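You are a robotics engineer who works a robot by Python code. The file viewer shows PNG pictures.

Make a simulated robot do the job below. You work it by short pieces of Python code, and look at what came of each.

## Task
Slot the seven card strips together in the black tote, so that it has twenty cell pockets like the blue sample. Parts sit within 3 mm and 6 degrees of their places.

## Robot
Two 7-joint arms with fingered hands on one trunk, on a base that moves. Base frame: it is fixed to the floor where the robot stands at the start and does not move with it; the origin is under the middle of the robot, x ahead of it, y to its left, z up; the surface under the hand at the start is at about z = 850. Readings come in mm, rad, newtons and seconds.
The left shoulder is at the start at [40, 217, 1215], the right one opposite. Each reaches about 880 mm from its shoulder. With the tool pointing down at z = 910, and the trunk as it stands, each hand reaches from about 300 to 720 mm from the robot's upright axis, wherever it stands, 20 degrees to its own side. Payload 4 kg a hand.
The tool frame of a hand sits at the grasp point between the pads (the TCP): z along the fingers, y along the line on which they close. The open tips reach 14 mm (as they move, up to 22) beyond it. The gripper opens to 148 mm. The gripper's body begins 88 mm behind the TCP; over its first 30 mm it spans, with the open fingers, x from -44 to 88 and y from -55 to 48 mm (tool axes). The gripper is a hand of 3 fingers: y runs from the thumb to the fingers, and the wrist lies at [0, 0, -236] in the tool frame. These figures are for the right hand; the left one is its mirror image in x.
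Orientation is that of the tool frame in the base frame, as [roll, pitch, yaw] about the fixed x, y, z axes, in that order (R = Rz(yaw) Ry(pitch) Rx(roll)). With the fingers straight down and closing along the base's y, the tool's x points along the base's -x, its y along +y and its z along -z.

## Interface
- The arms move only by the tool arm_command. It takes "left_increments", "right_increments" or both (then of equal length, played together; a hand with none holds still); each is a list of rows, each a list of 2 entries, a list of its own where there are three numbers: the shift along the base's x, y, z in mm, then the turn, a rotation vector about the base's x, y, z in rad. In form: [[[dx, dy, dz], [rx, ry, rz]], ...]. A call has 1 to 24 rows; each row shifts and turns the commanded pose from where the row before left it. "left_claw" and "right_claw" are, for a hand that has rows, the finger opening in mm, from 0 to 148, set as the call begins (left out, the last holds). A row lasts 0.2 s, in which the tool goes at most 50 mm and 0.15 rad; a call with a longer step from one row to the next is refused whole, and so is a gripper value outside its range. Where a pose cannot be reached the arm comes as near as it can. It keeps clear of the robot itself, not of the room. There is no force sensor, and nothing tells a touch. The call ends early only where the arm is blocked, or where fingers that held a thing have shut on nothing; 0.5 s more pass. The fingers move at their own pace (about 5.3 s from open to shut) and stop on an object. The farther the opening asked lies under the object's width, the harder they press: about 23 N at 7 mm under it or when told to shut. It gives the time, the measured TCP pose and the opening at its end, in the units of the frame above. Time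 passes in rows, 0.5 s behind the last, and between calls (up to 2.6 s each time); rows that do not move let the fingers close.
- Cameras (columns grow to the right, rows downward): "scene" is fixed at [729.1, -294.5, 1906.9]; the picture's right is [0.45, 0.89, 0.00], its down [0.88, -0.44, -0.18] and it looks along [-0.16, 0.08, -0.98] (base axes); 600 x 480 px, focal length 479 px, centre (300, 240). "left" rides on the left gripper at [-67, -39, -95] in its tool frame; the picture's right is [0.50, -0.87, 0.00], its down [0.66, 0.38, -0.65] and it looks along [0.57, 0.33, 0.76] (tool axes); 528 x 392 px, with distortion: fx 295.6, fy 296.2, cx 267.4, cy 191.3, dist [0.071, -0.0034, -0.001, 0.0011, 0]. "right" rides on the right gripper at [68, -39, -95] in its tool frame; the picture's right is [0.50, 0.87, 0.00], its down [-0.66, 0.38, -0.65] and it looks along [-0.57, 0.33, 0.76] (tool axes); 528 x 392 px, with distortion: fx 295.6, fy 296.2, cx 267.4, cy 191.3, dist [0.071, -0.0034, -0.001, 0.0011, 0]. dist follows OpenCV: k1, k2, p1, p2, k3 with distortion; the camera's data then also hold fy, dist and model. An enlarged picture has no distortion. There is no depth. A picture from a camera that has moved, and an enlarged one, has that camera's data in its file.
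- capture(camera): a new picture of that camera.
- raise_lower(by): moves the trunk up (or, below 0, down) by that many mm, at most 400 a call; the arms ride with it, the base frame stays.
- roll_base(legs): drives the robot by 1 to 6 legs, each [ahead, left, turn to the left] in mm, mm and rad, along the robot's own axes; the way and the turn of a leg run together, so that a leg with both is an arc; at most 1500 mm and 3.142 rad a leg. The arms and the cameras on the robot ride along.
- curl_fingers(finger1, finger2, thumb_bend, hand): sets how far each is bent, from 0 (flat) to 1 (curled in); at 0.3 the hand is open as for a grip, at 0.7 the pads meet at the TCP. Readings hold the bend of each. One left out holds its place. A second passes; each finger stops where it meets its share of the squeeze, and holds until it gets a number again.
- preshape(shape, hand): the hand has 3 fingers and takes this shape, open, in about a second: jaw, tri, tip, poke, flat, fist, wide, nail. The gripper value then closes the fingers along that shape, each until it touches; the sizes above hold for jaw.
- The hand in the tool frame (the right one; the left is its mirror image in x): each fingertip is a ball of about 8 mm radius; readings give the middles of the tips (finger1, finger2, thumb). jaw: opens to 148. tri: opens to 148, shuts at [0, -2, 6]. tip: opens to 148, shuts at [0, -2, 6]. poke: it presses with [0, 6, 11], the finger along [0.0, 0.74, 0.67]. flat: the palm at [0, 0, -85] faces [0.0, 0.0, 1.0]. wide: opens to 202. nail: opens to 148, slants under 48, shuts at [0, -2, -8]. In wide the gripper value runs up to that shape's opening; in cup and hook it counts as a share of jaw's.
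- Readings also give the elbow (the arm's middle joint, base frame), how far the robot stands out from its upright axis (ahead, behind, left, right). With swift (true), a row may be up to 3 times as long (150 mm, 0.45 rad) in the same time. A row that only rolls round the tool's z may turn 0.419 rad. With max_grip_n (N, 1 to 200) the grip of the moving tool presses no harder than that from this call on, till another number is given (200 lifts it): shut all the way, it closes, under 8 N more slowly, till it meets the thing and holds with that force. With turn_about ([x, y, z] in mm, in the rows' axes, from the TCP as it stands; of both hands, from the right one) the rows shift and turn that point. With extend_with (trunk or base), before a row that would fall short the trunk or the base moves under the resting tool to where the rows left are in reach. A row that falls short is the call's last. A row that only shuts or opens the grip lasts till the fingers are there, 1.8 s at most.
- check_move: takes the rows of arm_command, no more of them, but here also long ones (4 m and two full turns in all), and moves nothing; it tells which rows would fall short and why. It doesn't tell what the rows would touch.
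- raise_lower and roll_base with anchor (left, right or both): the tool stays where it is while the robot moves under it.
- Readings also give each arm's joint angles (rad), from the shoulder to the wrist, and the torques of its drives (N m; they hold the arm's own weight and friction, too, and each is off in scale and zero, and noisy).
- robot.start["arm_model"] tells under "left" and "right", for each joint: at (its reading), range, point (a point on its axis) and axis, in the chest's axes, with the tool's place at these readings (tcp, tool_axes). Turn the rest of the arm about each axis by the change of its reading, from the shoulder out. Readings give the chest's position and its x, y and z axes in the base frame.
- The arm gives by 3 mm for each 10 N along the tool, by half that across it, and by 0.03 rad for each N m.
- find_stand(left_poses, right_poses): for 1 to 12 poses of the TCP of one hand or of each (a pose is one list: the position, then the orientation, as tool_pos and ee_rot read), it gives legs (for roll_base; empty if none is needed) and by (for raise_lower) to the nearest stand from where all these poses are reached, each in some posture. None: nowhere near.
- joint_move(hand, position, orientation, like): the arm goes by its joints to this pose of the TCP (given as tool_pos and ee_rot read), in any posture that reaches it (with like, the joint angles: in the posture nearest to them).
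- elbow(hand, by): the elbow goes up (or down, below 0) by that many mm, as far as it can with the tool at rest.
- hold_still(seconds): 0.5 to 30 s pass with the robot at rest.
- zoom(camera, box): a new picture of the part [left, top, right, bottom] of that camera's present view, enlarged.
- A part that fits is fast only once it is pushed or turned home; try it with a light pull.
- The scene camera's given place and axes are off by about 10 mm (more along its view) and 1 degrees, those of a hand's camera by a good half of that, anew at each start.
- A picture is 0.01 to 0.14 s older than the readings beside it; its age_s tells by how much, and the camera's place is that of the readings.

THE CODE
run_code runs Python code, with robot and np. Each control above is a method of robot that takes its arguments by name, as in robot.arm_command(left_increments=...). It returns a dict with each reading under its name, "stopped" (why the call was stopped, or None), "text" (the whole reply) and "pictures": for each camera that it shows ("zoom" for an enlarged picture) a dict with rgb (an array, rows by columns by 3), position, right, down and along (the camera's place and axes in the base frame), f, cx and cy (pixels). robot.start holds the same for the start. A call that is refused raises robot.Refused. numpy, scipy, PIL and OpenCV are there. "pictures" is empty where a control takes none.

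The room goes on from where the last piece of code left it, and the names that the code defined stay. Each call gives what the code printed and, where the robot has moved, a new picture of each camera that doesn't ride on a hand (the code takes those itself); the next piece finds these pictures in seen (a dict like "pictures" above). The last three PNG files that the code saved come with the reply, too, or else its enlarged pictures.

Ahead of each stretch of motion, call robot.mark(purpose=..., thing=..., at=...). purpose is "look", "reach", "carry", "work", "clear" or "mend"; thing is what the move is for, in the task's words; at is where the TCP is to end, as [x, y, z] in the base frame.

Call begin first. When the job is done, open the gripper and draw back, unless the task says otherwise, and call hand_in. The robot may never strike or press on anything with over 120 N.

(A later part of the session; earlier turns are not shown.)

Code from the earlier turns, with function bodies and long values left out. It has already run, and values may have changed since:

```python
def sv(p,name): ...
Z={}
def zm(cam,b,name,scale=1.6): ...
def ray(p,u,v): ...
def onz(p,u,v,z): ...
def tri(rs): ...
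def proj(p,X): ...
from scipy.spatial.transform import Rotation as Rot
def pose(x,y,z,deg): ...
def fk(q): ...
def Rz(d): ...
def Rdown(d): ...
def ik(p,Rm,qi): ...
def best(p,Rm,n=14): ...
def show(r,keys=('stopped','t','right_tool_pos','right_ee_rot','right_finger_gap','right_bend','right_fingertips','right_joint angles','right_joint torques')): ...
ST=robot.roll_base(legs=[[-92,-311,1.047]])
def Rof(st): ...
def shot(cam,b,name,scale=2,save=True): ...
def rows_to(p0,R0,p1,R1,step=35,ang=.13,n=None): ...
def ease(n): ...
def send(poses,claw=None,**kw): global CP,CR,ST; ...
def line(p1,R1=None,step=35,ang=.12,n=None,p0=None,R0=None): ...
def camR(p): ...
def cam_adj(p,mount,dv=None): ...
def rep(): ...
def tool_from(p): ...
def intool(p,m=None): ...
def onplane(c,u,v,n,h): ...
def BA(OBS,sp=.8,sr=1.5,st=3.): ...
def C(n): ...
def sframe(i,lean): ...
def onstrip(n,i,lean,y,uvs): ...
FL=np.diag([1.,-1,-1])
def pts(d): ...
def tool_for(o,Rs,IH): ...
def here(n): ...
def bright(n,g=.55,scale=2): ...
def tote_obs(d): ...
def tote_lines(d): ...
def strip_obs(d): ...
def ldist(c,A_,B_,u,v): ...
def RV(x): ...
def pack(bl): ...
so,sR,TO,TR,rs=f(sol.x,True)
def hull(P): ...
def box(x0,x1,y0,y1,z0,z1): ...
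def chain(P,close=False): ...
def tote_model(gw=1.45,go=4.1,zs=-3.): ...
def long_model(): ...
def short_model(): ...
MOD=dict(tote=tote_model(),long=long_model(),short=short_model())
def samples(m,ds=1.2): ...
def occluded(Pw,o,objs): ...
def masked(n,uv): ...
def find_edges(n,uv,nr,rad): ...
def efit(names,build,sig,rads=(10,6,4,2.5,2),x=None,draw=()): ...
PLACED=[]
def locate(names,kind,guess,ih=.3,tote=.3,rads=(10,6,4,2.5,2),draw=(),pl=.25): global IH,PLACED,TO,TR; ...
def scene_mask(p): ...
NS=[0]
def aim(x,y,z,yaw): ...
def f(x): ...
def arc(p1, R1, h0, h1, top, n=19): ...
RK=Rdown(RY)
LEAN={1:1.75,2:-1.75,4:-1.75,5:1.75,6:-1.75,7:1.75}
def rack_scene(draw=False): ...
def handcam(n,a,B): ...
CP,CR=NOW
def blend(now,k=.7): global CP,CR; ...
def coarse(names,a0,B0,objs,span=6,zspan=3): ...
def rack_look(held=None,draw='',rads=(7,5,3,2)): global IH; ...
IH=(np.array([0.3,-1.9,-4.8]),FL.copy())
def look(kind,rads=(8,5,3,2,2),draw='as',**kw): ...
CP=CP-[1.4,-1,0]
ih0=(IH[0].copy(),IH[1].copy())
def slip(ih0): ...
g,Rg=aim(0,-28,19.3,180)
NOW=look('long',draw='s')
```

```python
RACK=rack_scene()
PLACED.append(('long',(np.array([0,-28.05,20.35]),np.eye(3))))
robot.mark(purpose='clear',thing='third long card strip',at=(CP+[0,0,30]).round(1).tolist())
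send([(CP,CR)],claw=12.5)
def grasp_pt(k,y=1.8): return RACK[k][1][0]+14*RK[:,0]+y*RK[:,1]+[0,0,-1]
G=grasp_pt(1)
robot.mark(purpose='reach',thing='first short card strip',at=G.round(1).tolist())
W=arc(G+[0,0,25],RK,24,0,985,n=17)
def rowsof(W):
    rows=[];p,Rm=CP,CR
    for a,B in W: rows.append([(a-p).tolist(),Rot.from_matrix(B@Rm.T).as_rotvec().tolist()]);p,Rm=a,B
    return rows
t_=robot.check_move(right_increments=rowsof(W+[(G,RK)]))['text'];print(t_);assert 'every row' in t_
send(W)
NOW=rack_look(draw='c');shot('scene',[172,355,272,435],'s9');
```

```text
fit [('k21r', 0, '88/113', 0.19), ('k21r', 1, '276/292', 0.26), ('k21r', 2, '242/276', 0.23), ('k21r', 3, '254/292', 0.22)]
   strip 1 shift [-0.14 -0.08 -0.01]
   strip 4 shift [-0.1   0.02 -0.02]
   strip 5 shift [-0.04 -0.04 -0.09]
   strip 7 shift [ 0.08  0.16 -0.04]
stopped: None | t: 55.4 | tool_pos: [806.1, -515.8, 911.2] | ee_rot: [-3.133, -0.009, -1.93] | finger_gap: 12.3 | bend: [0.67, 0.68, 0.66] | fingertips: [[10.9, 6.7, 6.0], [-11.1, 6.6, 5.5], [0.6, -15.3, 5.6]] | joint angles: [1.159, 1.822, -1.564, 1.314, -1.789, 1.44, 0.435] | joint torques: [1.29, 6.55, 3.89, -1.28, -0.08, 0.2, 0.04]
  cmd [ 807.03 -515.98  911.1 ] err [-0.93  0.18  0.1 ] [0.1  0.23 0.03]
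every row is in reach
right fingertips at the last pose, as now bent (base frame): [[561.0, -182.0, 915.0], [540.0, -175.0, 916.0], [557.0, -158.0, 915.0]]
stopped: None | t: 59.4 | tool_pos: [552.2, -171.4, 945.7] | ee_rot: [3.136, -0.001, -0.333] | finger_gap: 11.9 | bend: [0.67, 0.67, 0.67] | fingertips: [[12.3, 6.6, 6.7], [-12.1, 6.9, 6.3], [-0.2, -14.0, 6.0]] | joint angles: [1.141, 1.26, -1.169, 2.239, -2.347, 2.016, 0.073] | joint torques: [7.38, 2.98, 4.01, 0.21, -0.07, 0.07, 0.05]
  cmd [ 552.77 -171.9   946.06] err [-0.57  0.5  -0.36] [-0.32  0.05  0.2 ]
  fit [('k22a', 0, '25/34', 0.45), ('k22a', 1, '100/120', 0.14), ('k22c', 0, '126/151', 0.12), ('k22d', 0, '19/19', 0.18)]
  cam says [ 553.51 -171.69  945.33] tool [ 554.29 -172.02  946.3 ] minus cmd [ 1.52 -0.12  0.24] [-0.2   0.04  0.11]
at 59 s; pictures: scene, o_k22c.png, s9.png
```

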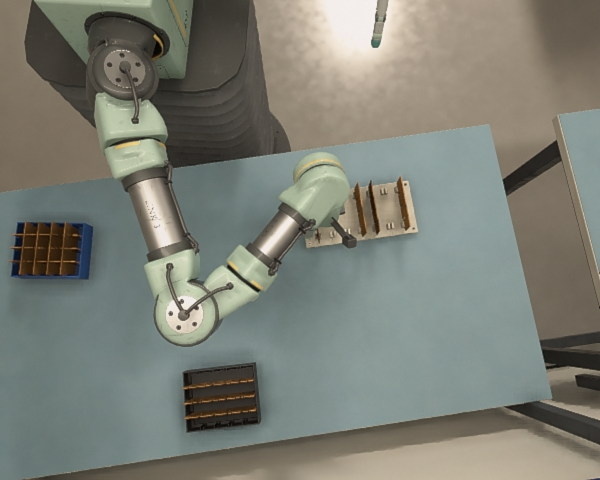

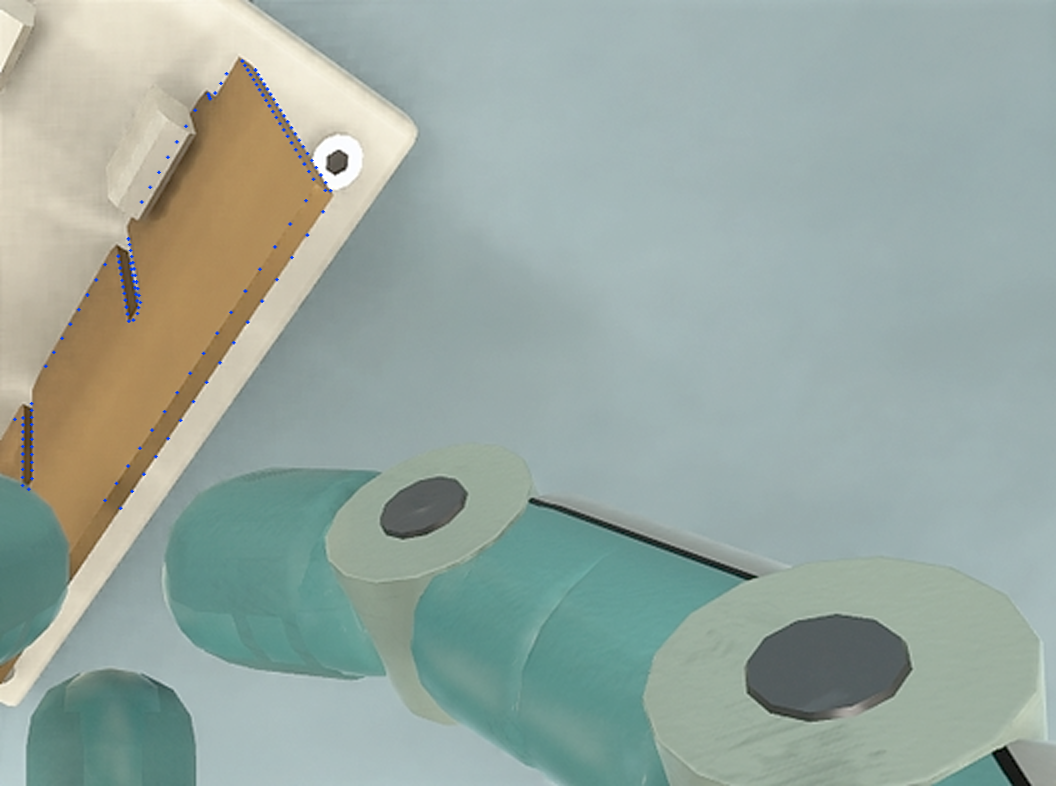

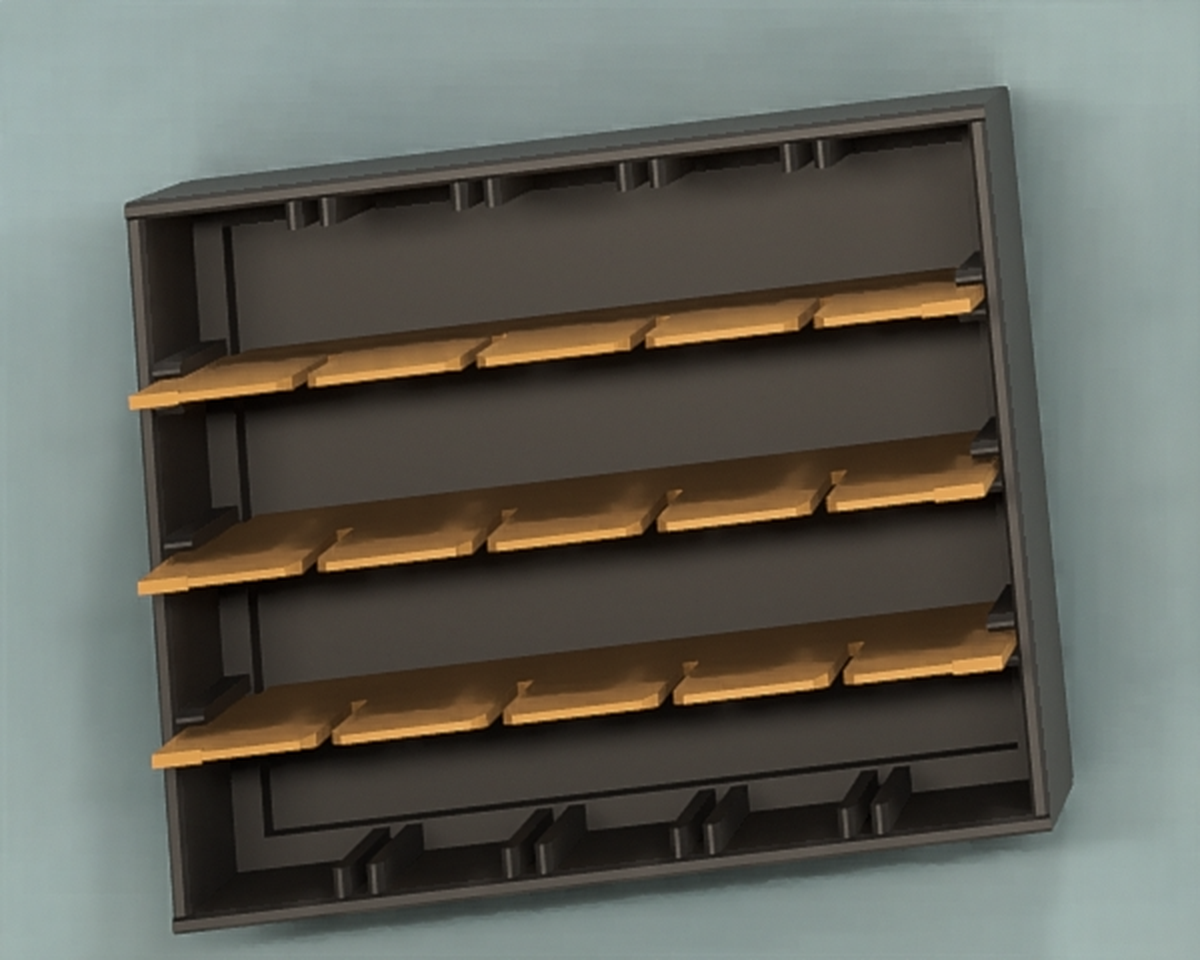

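```python
E=MOD['short']['E'];E[np.isclose(E,-29.2)]=-30.0;samples(MOD['short'])
def take(k,G,claw):
    global IH,NOW
    blend(NOW,.7)
    m_=G+[0,0,19]
    send([(m_,RK)]+line(G,RK,n=3,p0=m_,R0=RK),claw=claw)
    NOW=rack_look();s_=NOW[1].T@(RACK[k][1][0]-NOW[0]);print('strip in tool',s_)
    assert -8<s_[1]<2 and abs(s_[0]+14)<2.5
    want=-1.6+(1.0 if LEAN[k]>0 else -1.8)
    g=CP+.8*(s_[1]-want)*RK[:,1]+[0,0,.8*(-1.3-s_[2])]
    send([(g,CR)]*5,claw=0)
    RACK.pop(k);IH=(np.array([s_[0],-1.5,-1.5]),FL.copy())
    NOW=rack_look('short',draw='cd',rads=(14,10,7,5,3,2))
take(1,G,24)
```

```text
stopped: None | t: 60.7 | tool_pos: [551.7, -170.7, 921.5] | ee_rot: [3.136, 0.001, -0.333] | finger_gap: 23.5 | bend: [0.63, 0.63, 0.64] | fingertips: [[18.5, 9.4, 5.7], [-17.0, 10.2, 6.1], [0.0, -20.6, 6.6]] | joint angles: [1.079, 1.253, -1.183, 2.229, -2.374, 1.948, 0.105] | joint torques: [7.32, 4.64, 4.0, 0.2, -0.12, 0.14, 0.04]
  cmd [ 552.77 -171.9   921.06] err [-1.07  1.2   0.44] [-0.28  0.16  0.2 ]
  fit [('k23a', 0, '5/12', 0.44), ('k23a', 1, '66/87', 0.13), ('k23c', 0, '109/132', 0.16), ('k23d', 0, '65/69', 0.14)]
  cam says [ 551.12 -171.98  920.88] tool [ 553.33 -171.23  921.76] minus cmd [0.56 0.67 0.7 ] [-0.22  0.15  0.13]
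strip in tool [-14.3   -1.02  -0.29]
stopped: None | t: 63.1 | tool_pos: [552.0, -171.6, 920.5] | ee_rot: [3.136, 0.001, -0.335] | finger_gap: 2.3 | bend: [0.71, 0.71, 0.69] | fingertips: [[4.6, 4.2, 5.5], [-3.9, 4.3, 4.7], [-0.1, -8.0, 5.0]] | joint angles: [1.075, 1.253, -1.183, 2.229, -2.375, 1.944, 0.106] | joint torques: [7.68, 4.65, 4.02, 0.65, 0.03, 0.29, -0.07]
  cmd [ 552.88 -171.58  920.26] err [-0.88 -0.02  0.24] [-0.28  0.16  0.09]
  fit [('k24a', 0, '75/88', 0.08), ('k24a', 3, '8/12', 0.28), ('k24c', 3, '111/132', 0.14), ('k24d', 3, '66/71', 0.09)]
  in hand [-14.5   -2.42  -2.4 ] [0.74 0.94 0.03]
  cam says [ 552.77 -171.32  920.36] tool [ 553.2  -171.34  922.57] minus cmd [0.32 0.25 2.31] [-0.15  0.    0.12]
at 63 s; pictures: scene, o_k24c.png, o_k24d.png
```

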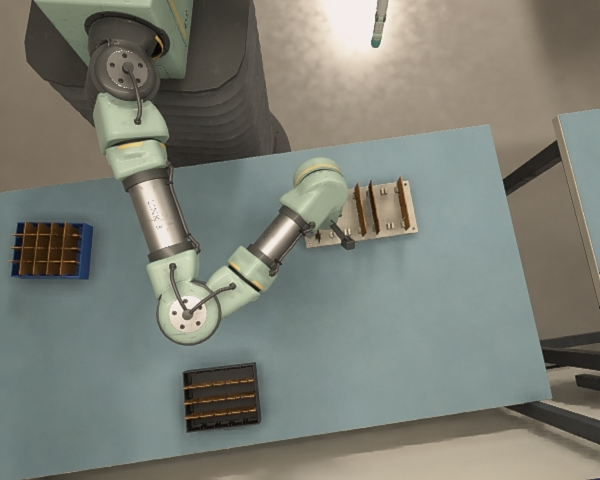

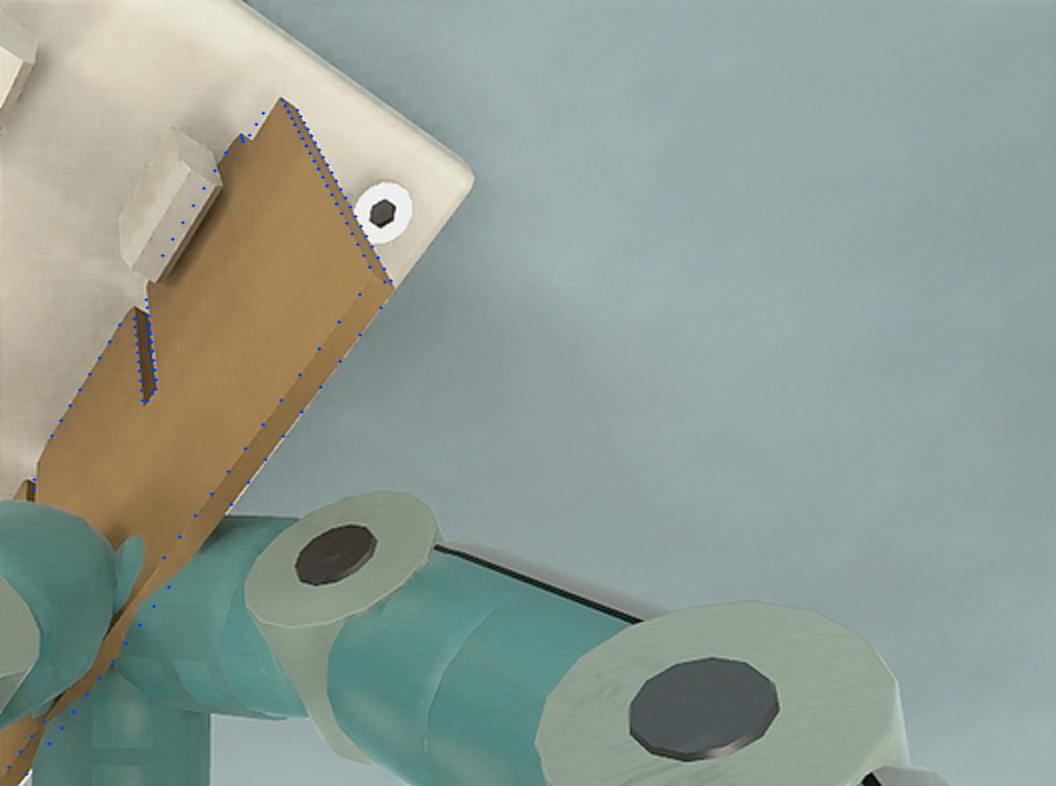

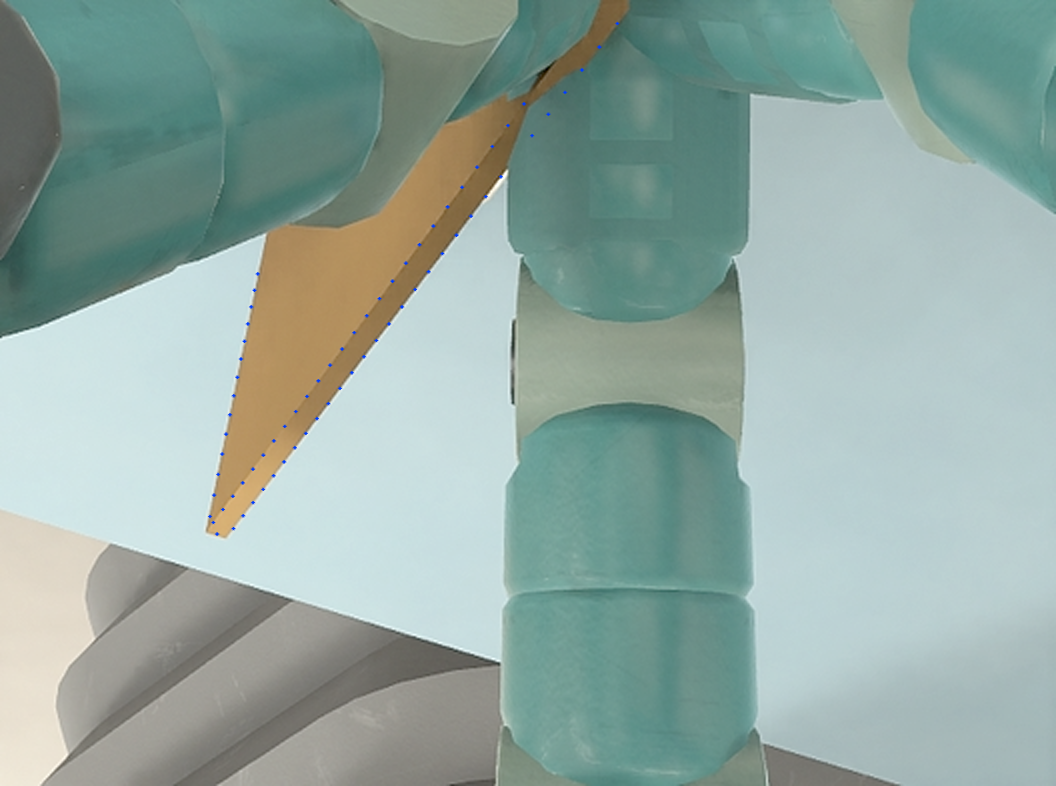

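```python
def look(kind,rads=(8,5,3,2,2),draw='as',**kw):
    NS[0]+=1;t=f'k{NS[0]}'
    shot('right',[10,0,270,193],t+'a',save=False);shot('right',[230,0,470,178],t+'c',save=False);shot('right',[160,170,320,289],t+'d',save=False);scene_mask(shot('scene',[172,355,272,435],t+'s',save=False))
    a1,B1=tool_from(Z[t+'a'])
    a=coarse([t+'a',t+'c'],(a1+np.array(ST['right_tool_pos'])+CP)/3,B1,[('tote',(TO,TR))]+[(m,(TO+TR@p_,TR@R_)) for m,(p_,R_) in PLACED],span=4.5)
    now=locate([t+k for k in 'acds'],kind,(a,B1),rads=rads,draw=[t+k for k in draw],**kw)
    print('  tool',now[0],'minus cmd',now[0]-CP,np.degrees(Rot.from_matrix(now[1]@CR.T).as_rotvec()));return now
XS=-42
robot.mark(purpose='carry',thing='first short card strip',at=aim(XS,0,36,-90)[0].round(1).tolist())
g,Rg=aim(XS,0,90,-90)
send(arc(g,Rg,40,6,1020,n=20))
NOW=look('short',draw='sca',rads=(12,9,7,5,3,2,2),ih=1.)
```

```text
stopped: None | t: 67.6 | tool_pos: [779.4, -554.3, 984.1] | ee_rot: [3.123, 0.022, -0.368] | finger_gap: 2.3 | bend: [0.71, 0.71, 0.69] | fingertips: [[4.6, 4.2, 5.5], [-3.9, 4.3, 4.7], [-0.1, -8.0, 5.0]] | joint angles: [1.145, 1.969, -1.393, 1.381, -1.883, 1.696, -1.281] | joint torques: [-0.11, 5.98, 4.13, -1.75, 0.03, 0.13, 0.07]
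  cmd [ 780.2  -553.84  983.88] err [-0.8  -0.46  0.22] [-0.13  0.4  -0.01]
  fit [('k25a', 0, '176/204', 0.27), ('k25a', 1, '254/279', 0.34), ('k25a', 2, '267/280', 0.23), ('k25a', 3, '86/91', 0.33), ('k25a', 4, '6/7', 0.29), ('k25c', 0, '29/46', 0.43), ('k25c', 1, '23/26', 0.3), ('k25c', 2, '71/72', 0.14), ('k25c', 3, '109/125', 0.19), ('k25c', 4, '106/122', 0.21), ('k25d', 4, '61/70', 0.2), ('k25s', 0, '589/702', 0.36), ('k25s', 1, '286/318', 0.35), ('k25s', 2, '257/312', 0.26), ('k25s', 3, '202/259', 0.28), ('k25s', 4, '114/132', 0.36)]
  d tool [-0.54 -0.08 -0.97 -0.03 -0.12 -0.1 ] d inhand [-0.01  0.19  0.27 -1.25  0.05 -0.61] d tote [ 0.02 -0.01  0.02]
   long top [ 0.25 28.28 20.78] low [  0.22  28.4  -34.22] rot [0.12 0.04 0.01]
   long top [-0.3  -0.9  20.43] low [ -0.3    0.43 -34.55] rot [ 1.38 -0.    0.03]
   long top [  0.03 -28.06  20.41] low [  0.09 -28.06 -34.59] rot [ 0.01 -0.06  0.04]
   short top [-41.88  -0.08  91.04] low [-43.15  -0.02  36.05] rot [0.07 1.32 0.58]
  tool [ 780.44 -553.61  985.16] minus cmd [0.23 0.23 1.28] [-0.03  0.13 -0.03]
at 68 s; pictures: scene, o_k25s.png, o_k25c.png, o_k25a.png
```

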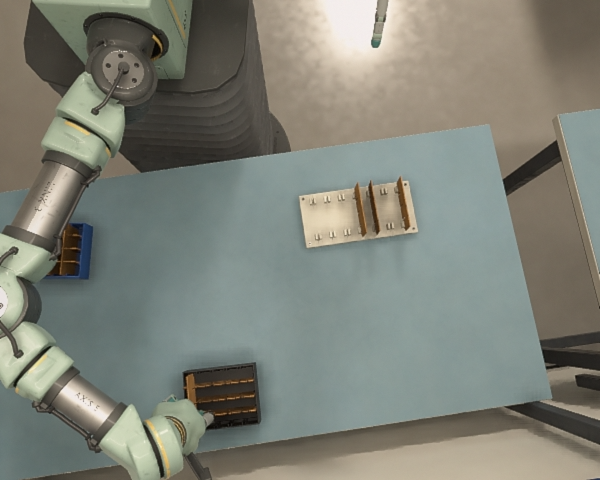

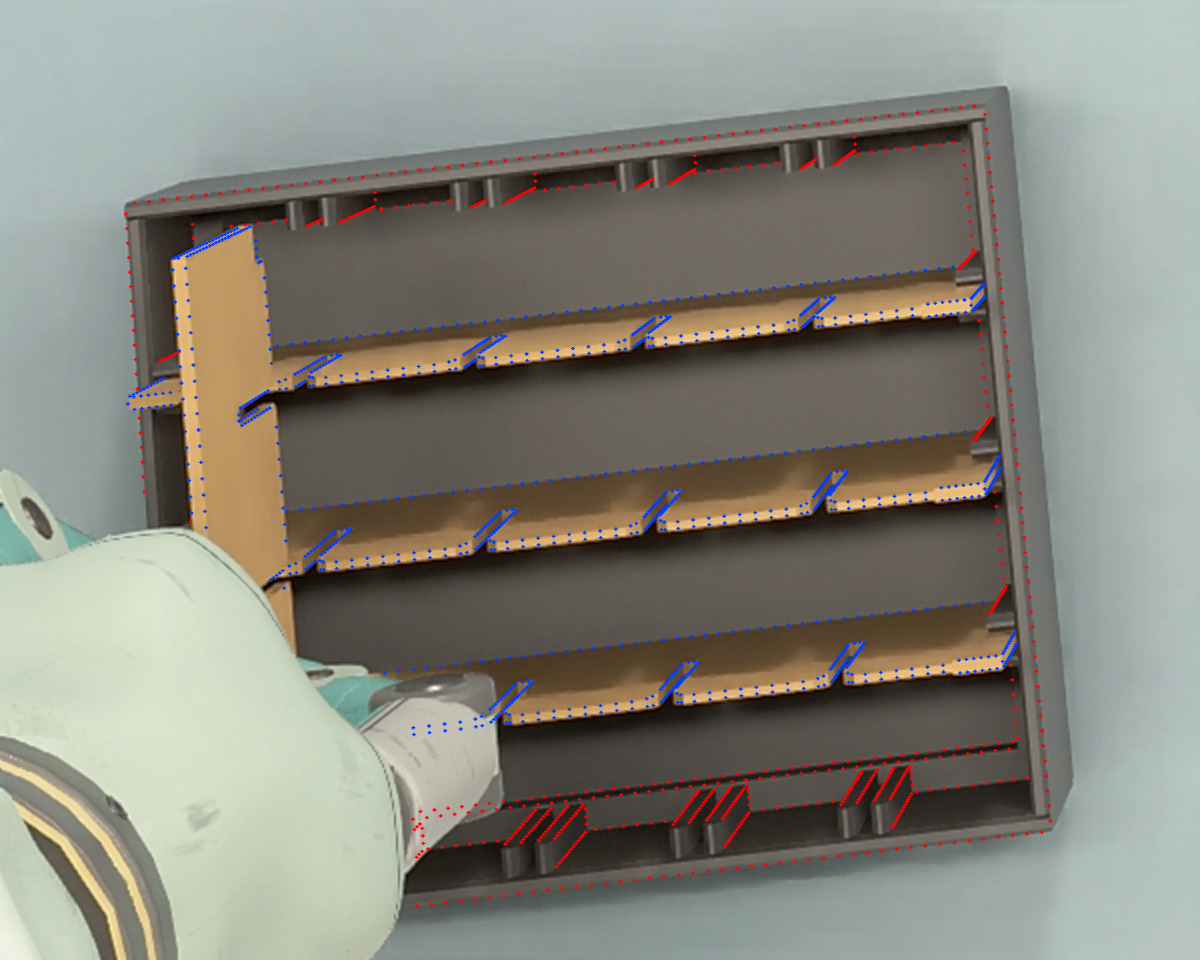

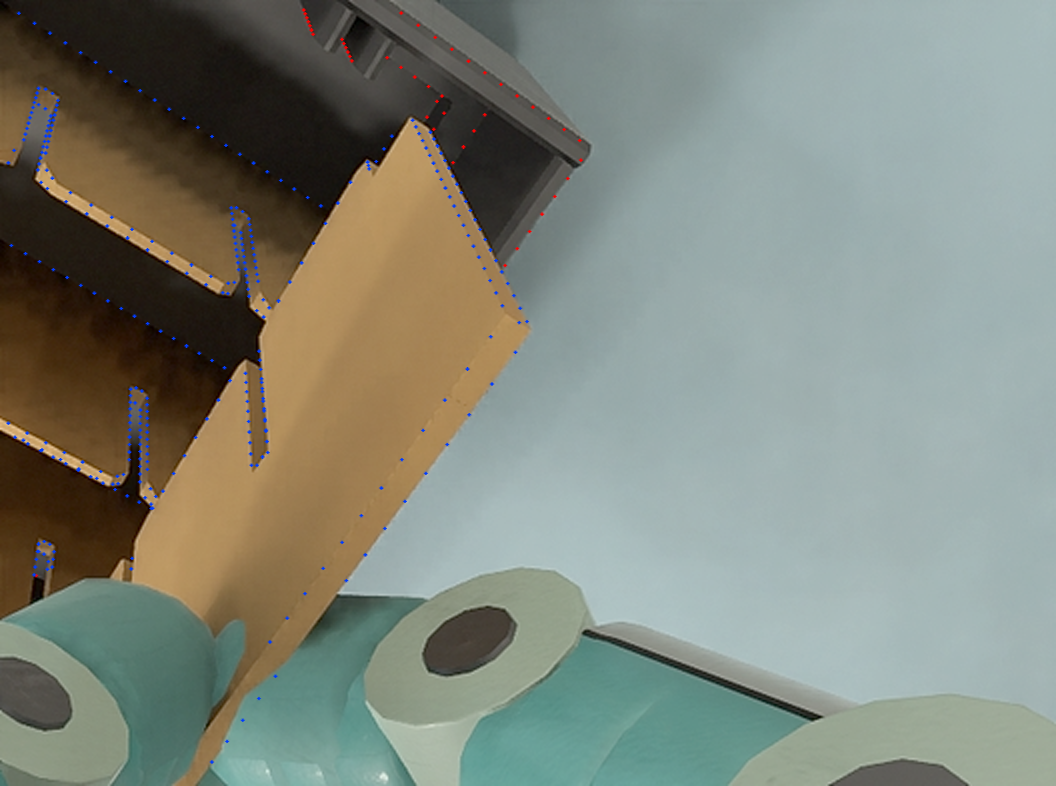

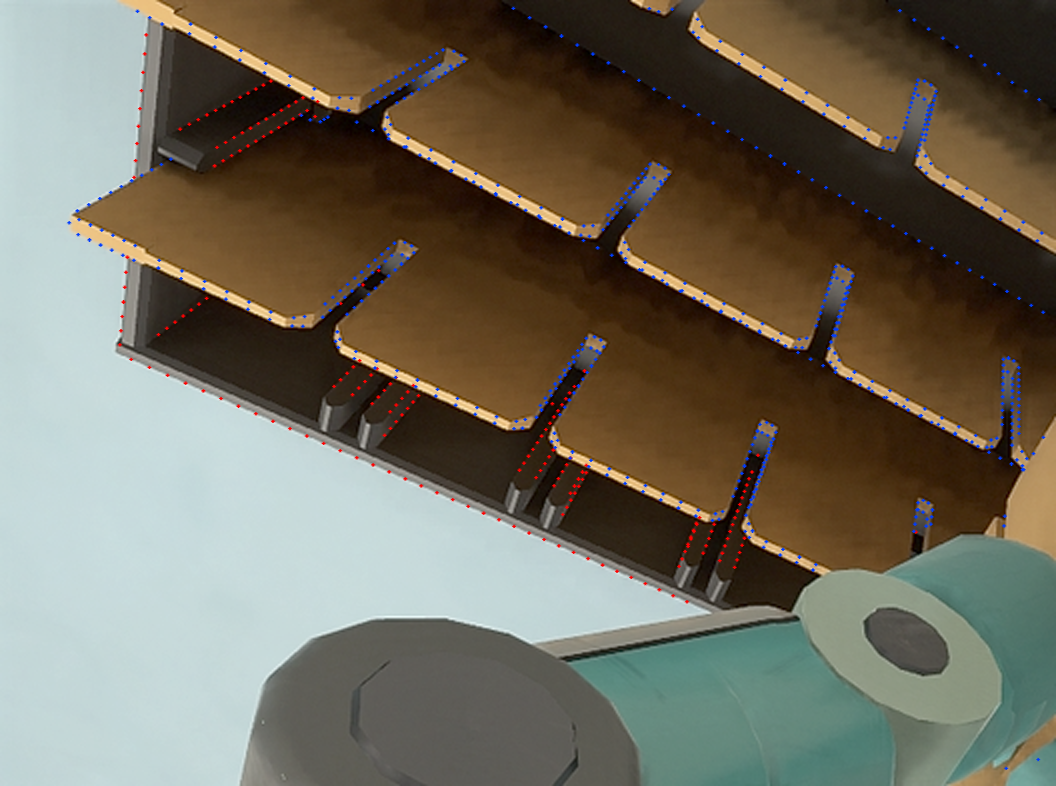

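```python
blend(NOW,.7);ih0=(IH[0].copy(),IH[1].copy())
send([aim(XS,0,z,-90) for z in (86,82.5,79.5,76.5,73.5,70)])
NOW=look('short',draw='c');print(slip(ih0))
```

```text
stopped: None | t: 69.3 | tool_pos: [778.7, -553.5, 963.6] | ee_rot: [-3.131, 0.02, -0.379] | finger_gap: 2.3 | bend: [0.71, 0.71, 0.69] | fingertips: [[4.6, 4.2, 5.5], [-3.9, 4.3, 4.7], [-0.1, -8.0, 5.0]] | joint angles: [1.194, 1.967, -1.482, 1.384, -1.836, 1.609, -1.246] | joint torques: [0.08, 5.66, 4.28, -1.37, 0.05, 0.12, 0.05]
  cmd [ 780.26 -553.79  964.08] err [-1.56  0.29 -0.48] [ 0.21  0.1  -0.06]
  fit [('k26a', 0, '117/129', 0.35), ('k26a', 1, '180/196', 0.24), ('k26a', 2, '248/270', 0.24), ('k26a', 3, '116/132', 0.27), ('k26a', 4, '5/7', 0.33), ('k26c', 0, '43/81', 0.23), ('k26c', 1, '1/2', 0.22), ('k26c', 2, '41/44', 0.25), ('k26c', 3, '105/124', 0.17), ('k26c', 4, '102/121', 0.25), ('k26d', 1, '3/10', 0.84), ('k26d', 4, '61/70', 0.22), ('k26s', 0, '627/734', 0.36), ('k26s', 1, '280/314', 0.37), ('k26s', 2, '264/290', 0.39), ('k26s', 3, '200/254', 0.36), ('k26s', 4, '117/139', 0.43)]
  d tool [ 0.09  0.09  0.96 -0.04  0.05 -0.1 ] d inhand [-0.02  0.06  0.1  -0.01 -0.03 -0.  ] d tote [-0.01  0.01  0.02]
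   long top [ 0.27 28.28 20.68] low [  0.1   28.34 -34.32] rot [ 0.06  0.18 -0.  ]
   long top [-0.16  0.05 20.45] low [ -0.28   0.38 -34.55] rot [ 0.35  0.12 -0.05]
   long top [ -0.03 -28.    20.49] low [ -0.04 -28.03 -34.51] rot [-0.03  0.01 -0.02]
   short top [-41.6   -0.04  69.57] low [-41.52   0.07  14.57] rot [ 0.12 -0.08 -0.01]
  tool [ 780.49 -553.37  963.74] minus cmd [ 0.23  0.42 -0.35] [0.11 0.05 0.01]
(np.float64(0.1209757467683389), np.float64(0.03277070170086174))
at 69 s; pictures: scene, o_k26c.png
```

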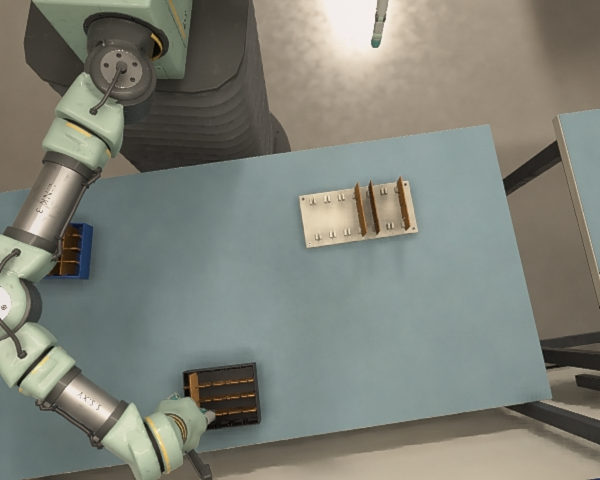

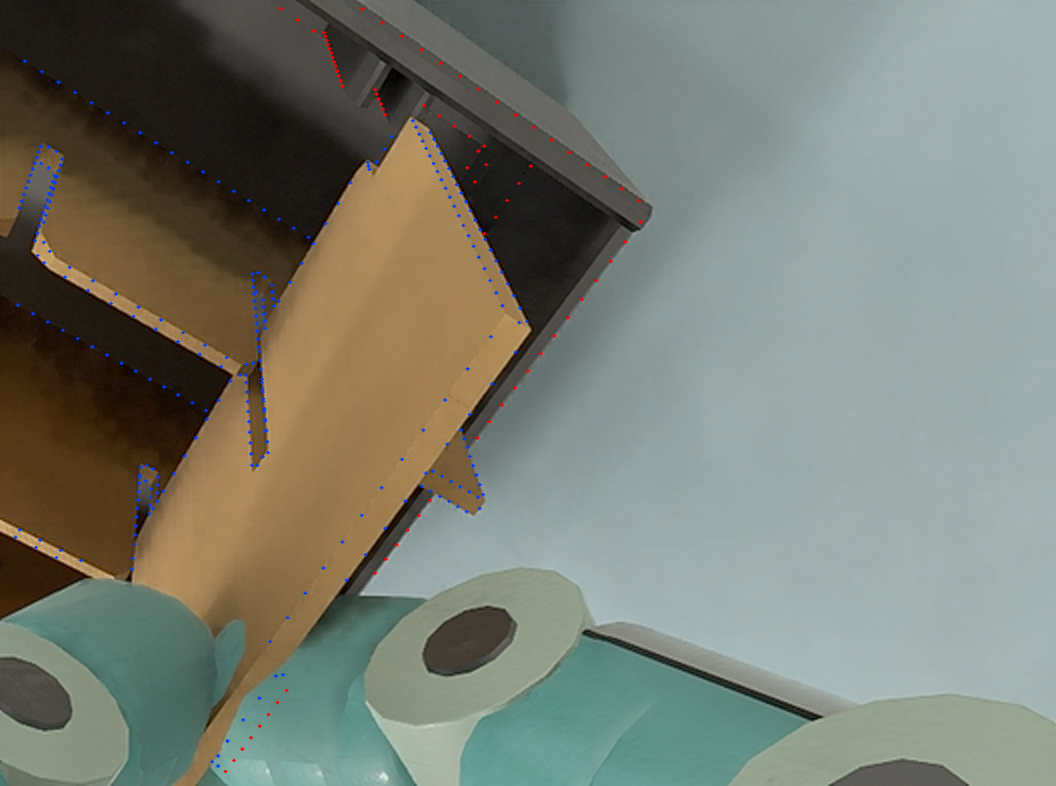

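```python
blend(NOW,.6)
zr=20.4+14.3-IH[0][2]
send([aim(XS,0,z,-90) for z in (64,58,54,51,48,44,40,zr)])
NOW=look('short',draw='cs');print(slip(ih0),'TCP over long strips',NOW[0][2]-TO[2]-20.4)
```

```text
stopped: None | t: 71.4 | tool_pos: [777.4, -553.9, 929.9] | ee_rot: [-3.131, 0.02, -0.379] | finger_gap: 2.3 | bend: [0.71, 0.71, 0.69] | fingertips: [[4.6, 4.2, 5.5], [-3.9, 4.3, 4.7], [-0.1, -8.0, 5.0]] | joint angles: [1.23, 1.946, -1.6, 1.379, -1.789, 1.496, -1.206] | joint torques: [-0.82, 4.55, 3.91, -1.65, 0.05, 0.26, -0.1]
  cmd [ 780.3  -553.77  930.92] err [-2.9  -0.13 -1.02] [ 0.22  0.13 -0.08]
  fit [('k27a', 0, '29/36', 0.23), ('k27a', 1, '80/88', 0.15), ('k27a', 2, '197/213', 0.18), ('k27a', 3, '118/148', 0.29), ('k27a', 4, '5/6', 0.14), ('k27c', 0, '46/86', 0.32), ('k27c', 2, '9/9', 0.12), ('k27c', 3, '46/66', 0.23), ('k27c', 4, '77/94', 0.29), ('k27d', 0, '5/8', 0.62), ('k27d', 1, '6/6', 0.61), ('k27d', 4, '64/70', 0.19), ('k27s', 0, '641/745', 0.35), ('k27s', 1, '268/311', 0.33), ('k27s', 2, '232/259', 0.4), ('k27s', 3, '174/249', 0.46), ('k27s', 4, '88/99', 0.22)]
  d tool [-0.74 -0.44  0.25  0.05 -0.07 -0.14] d inhand [ 0.05 -0.05 -0.09  0.39  0.17  0.11] d tote [-0.18  0.   -0.07]
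   long top [-0.17 28.31 20.58] low [ -0.31  28.28 -34.42] rot [-0.03  0.14  0.01]
   long top [-0.3   0.25 20.52] low [ -0.4    0.39 -34.48] rot [ 0.14  0.1  -0.06]
   long top [ -0.29 -27.5   20.44] low [ -0.32 -27.97 -34.56] rot [-0.49  0.04 -0.05]
   short top [-42.64   0.71  36.5 ] low [-42.16   0.49 -18.49] rot [-0.23 -0.5  -0.1 ]
  tool [ 779.12 -554.12  930.62] minus cmd [-1.18 -0.36 -0.3 ] [ 0.08 -0.1  -0.05]
(np.float64(0.03506552433773002), np.float64(0.420402627421354)) TCP over long strips 13.787698236573284
at 71 s; pictures: scene, o_k27c.png, o_k27s.png
```

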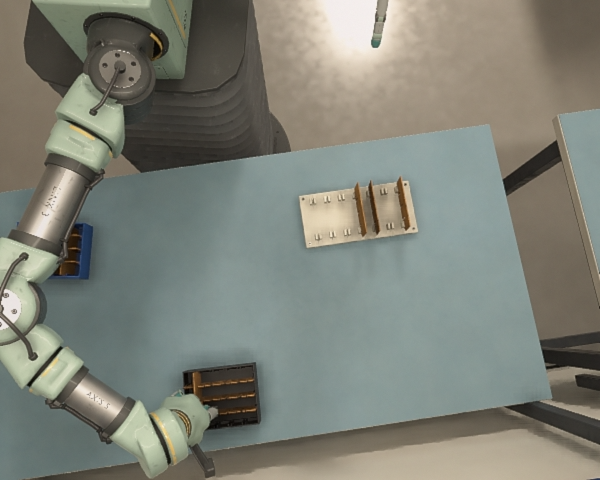

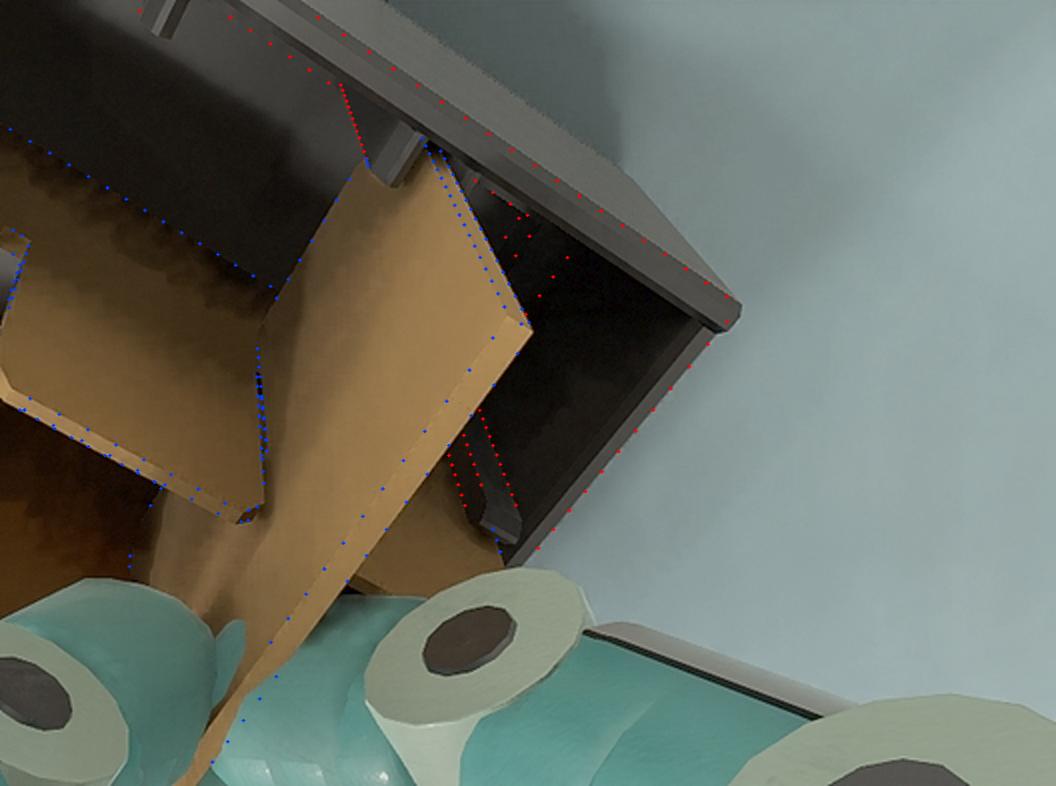

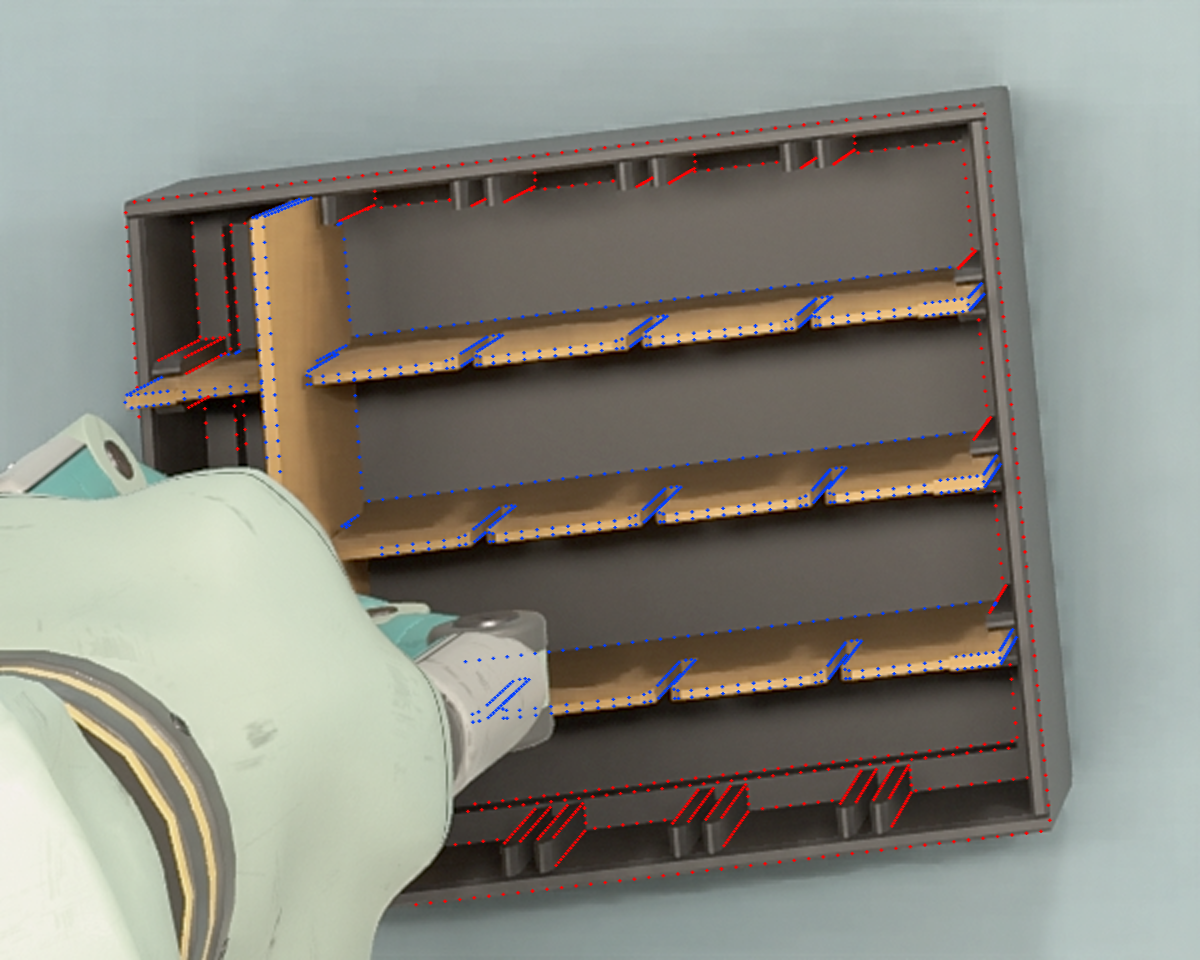

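```python
robot.mark(purpose='clear',thing='first short card strip',at=(CP+[0,0,20]).round(1).tolist())
send([(CP,CR)],claw=20)
shot('right',[0,0,528,392],'v10');shot('scene',[172,355,272,435],'s10');
```

```text
stopped: None | t: 72.8 | tool_pos: [777.4, -554.0, 930.0] | ee_rot: [-3.131, 0.02, -0.379] | finger_gap: 18.9 | bend: [0.65, 0.65, 0.65] | fingertips: [[14.5, 8.9, 6.1], [-15.0, 9.1, 6.0], [0.2, -17.2, 6.3]] | joint angles: [1.229, 1.946, -1.6, 1.377, -1.789, 1.496, -1.206] | joint torques: [-0.42, 4.94, 4.23, -1.44, -0.02, 0.2, 0.0]
  cmd [ 780.3  -553.77  930.92] err [-2.9  -0.23 -0.92] [ 0.22  0.13 -0.08]
at 73 s; pictures: scene, v10.png, s10.png
```

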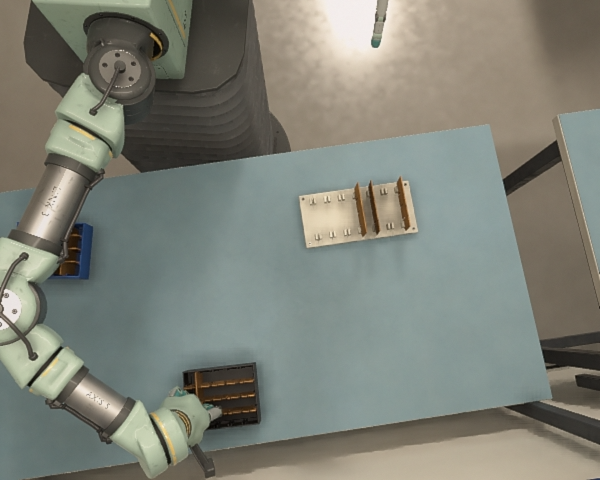

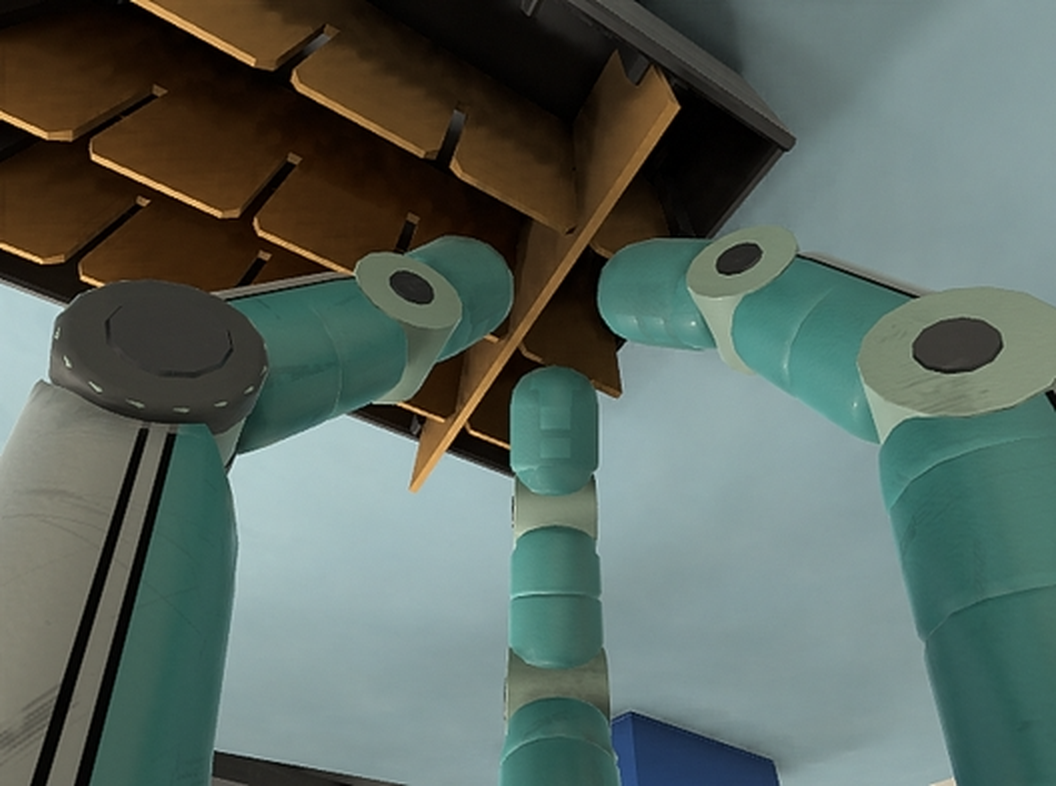

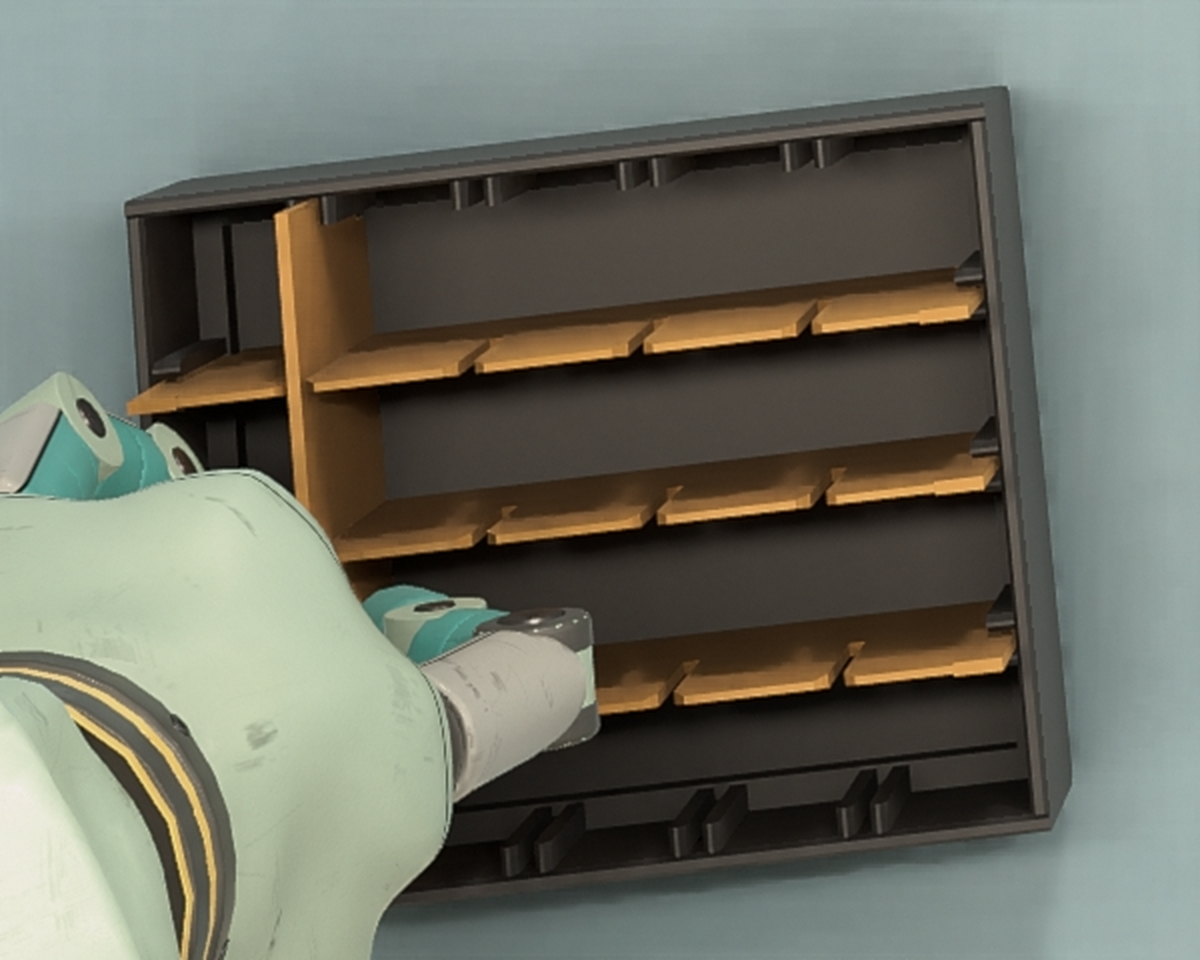

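```python
PLACED.append(('short',(np.array([XS,0,20.4]),Rz(-90))))
NOW=look(None,draw='c',pl=.6)
RACK=rack_scene()
```

```text
fit [('k28a', 0, '19/36', 0.52), ('k28a', 1, '67/91', 0.1), ('k28a', 2, '176/212', 0.21), ('k28a', 3, '119/148', 0.22), ('k28a', 4, '9/9', 0.31), ('k28c', 0, '65/138', 0.41), ('k28c', 2, '8/13', 0.43), ('k28c', 3, '45/72', 0.31), ('k28c', 4, '67/77', 0.27), ('k28d', 0, '9/12', 0.12), ('k28d', 1, '10/10', 0.71), ('k28d', 2, '2/4', 0.69), ('k28d', 4, '32/32', 0.13), ('k28s', 0, '628/729', 0.37), ('k28s', 1, '278/311', 0.35), ('k28s', 2, '203/249', 0.3), ('k28s', 3, '164/182', 0.3), ('k28s', 4, '83/93', 0.31)]
  d tool [ 0.22  0.15 -0.1   0.21  0.04 -0.11] d inhand [-0.  0.  0. -0. -0. -0.] d tote [-0.02  0.01 -0.  ]
   long top [-0.2  27.18 20.45] low [ -0.21  28.16 -34.54] rot [1.02 0.01 0.03]
   long top [-0.27  0.03 20.2 ] low [ -0.27   0.23 -34.79] rot [ 0.21 -0.   -0.  ]
   long top [  0.12 -28.34  20.28] low [  0.14 -27.86 -34.72] rot [ 0.5  -0.02 -0.22]
   short top [-42.1   -0.08  20.15] low [-41.61  -0.14 -34.85] rot [-0.07 -0.51  0.13]
  tool [ 779.31 -554.37  930.34] minus cmd [-0.99 -0.61 -0.58] [ 0.21  0.03 -0.  ]
  fit [('k29r', 0, '272/283', 0.25), ('k29r', 1, '237/269', 0.22), ('k29r', 2, '251/286', 0.21)]
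   strip 4 shift [-0.01  0.   -0.  ]
   strip 5 shift [ 0.  0. -0.]
   strip 7 shift [-0.01  0.   -0.01]
at 73 s; pictures: o_k28c.png
```

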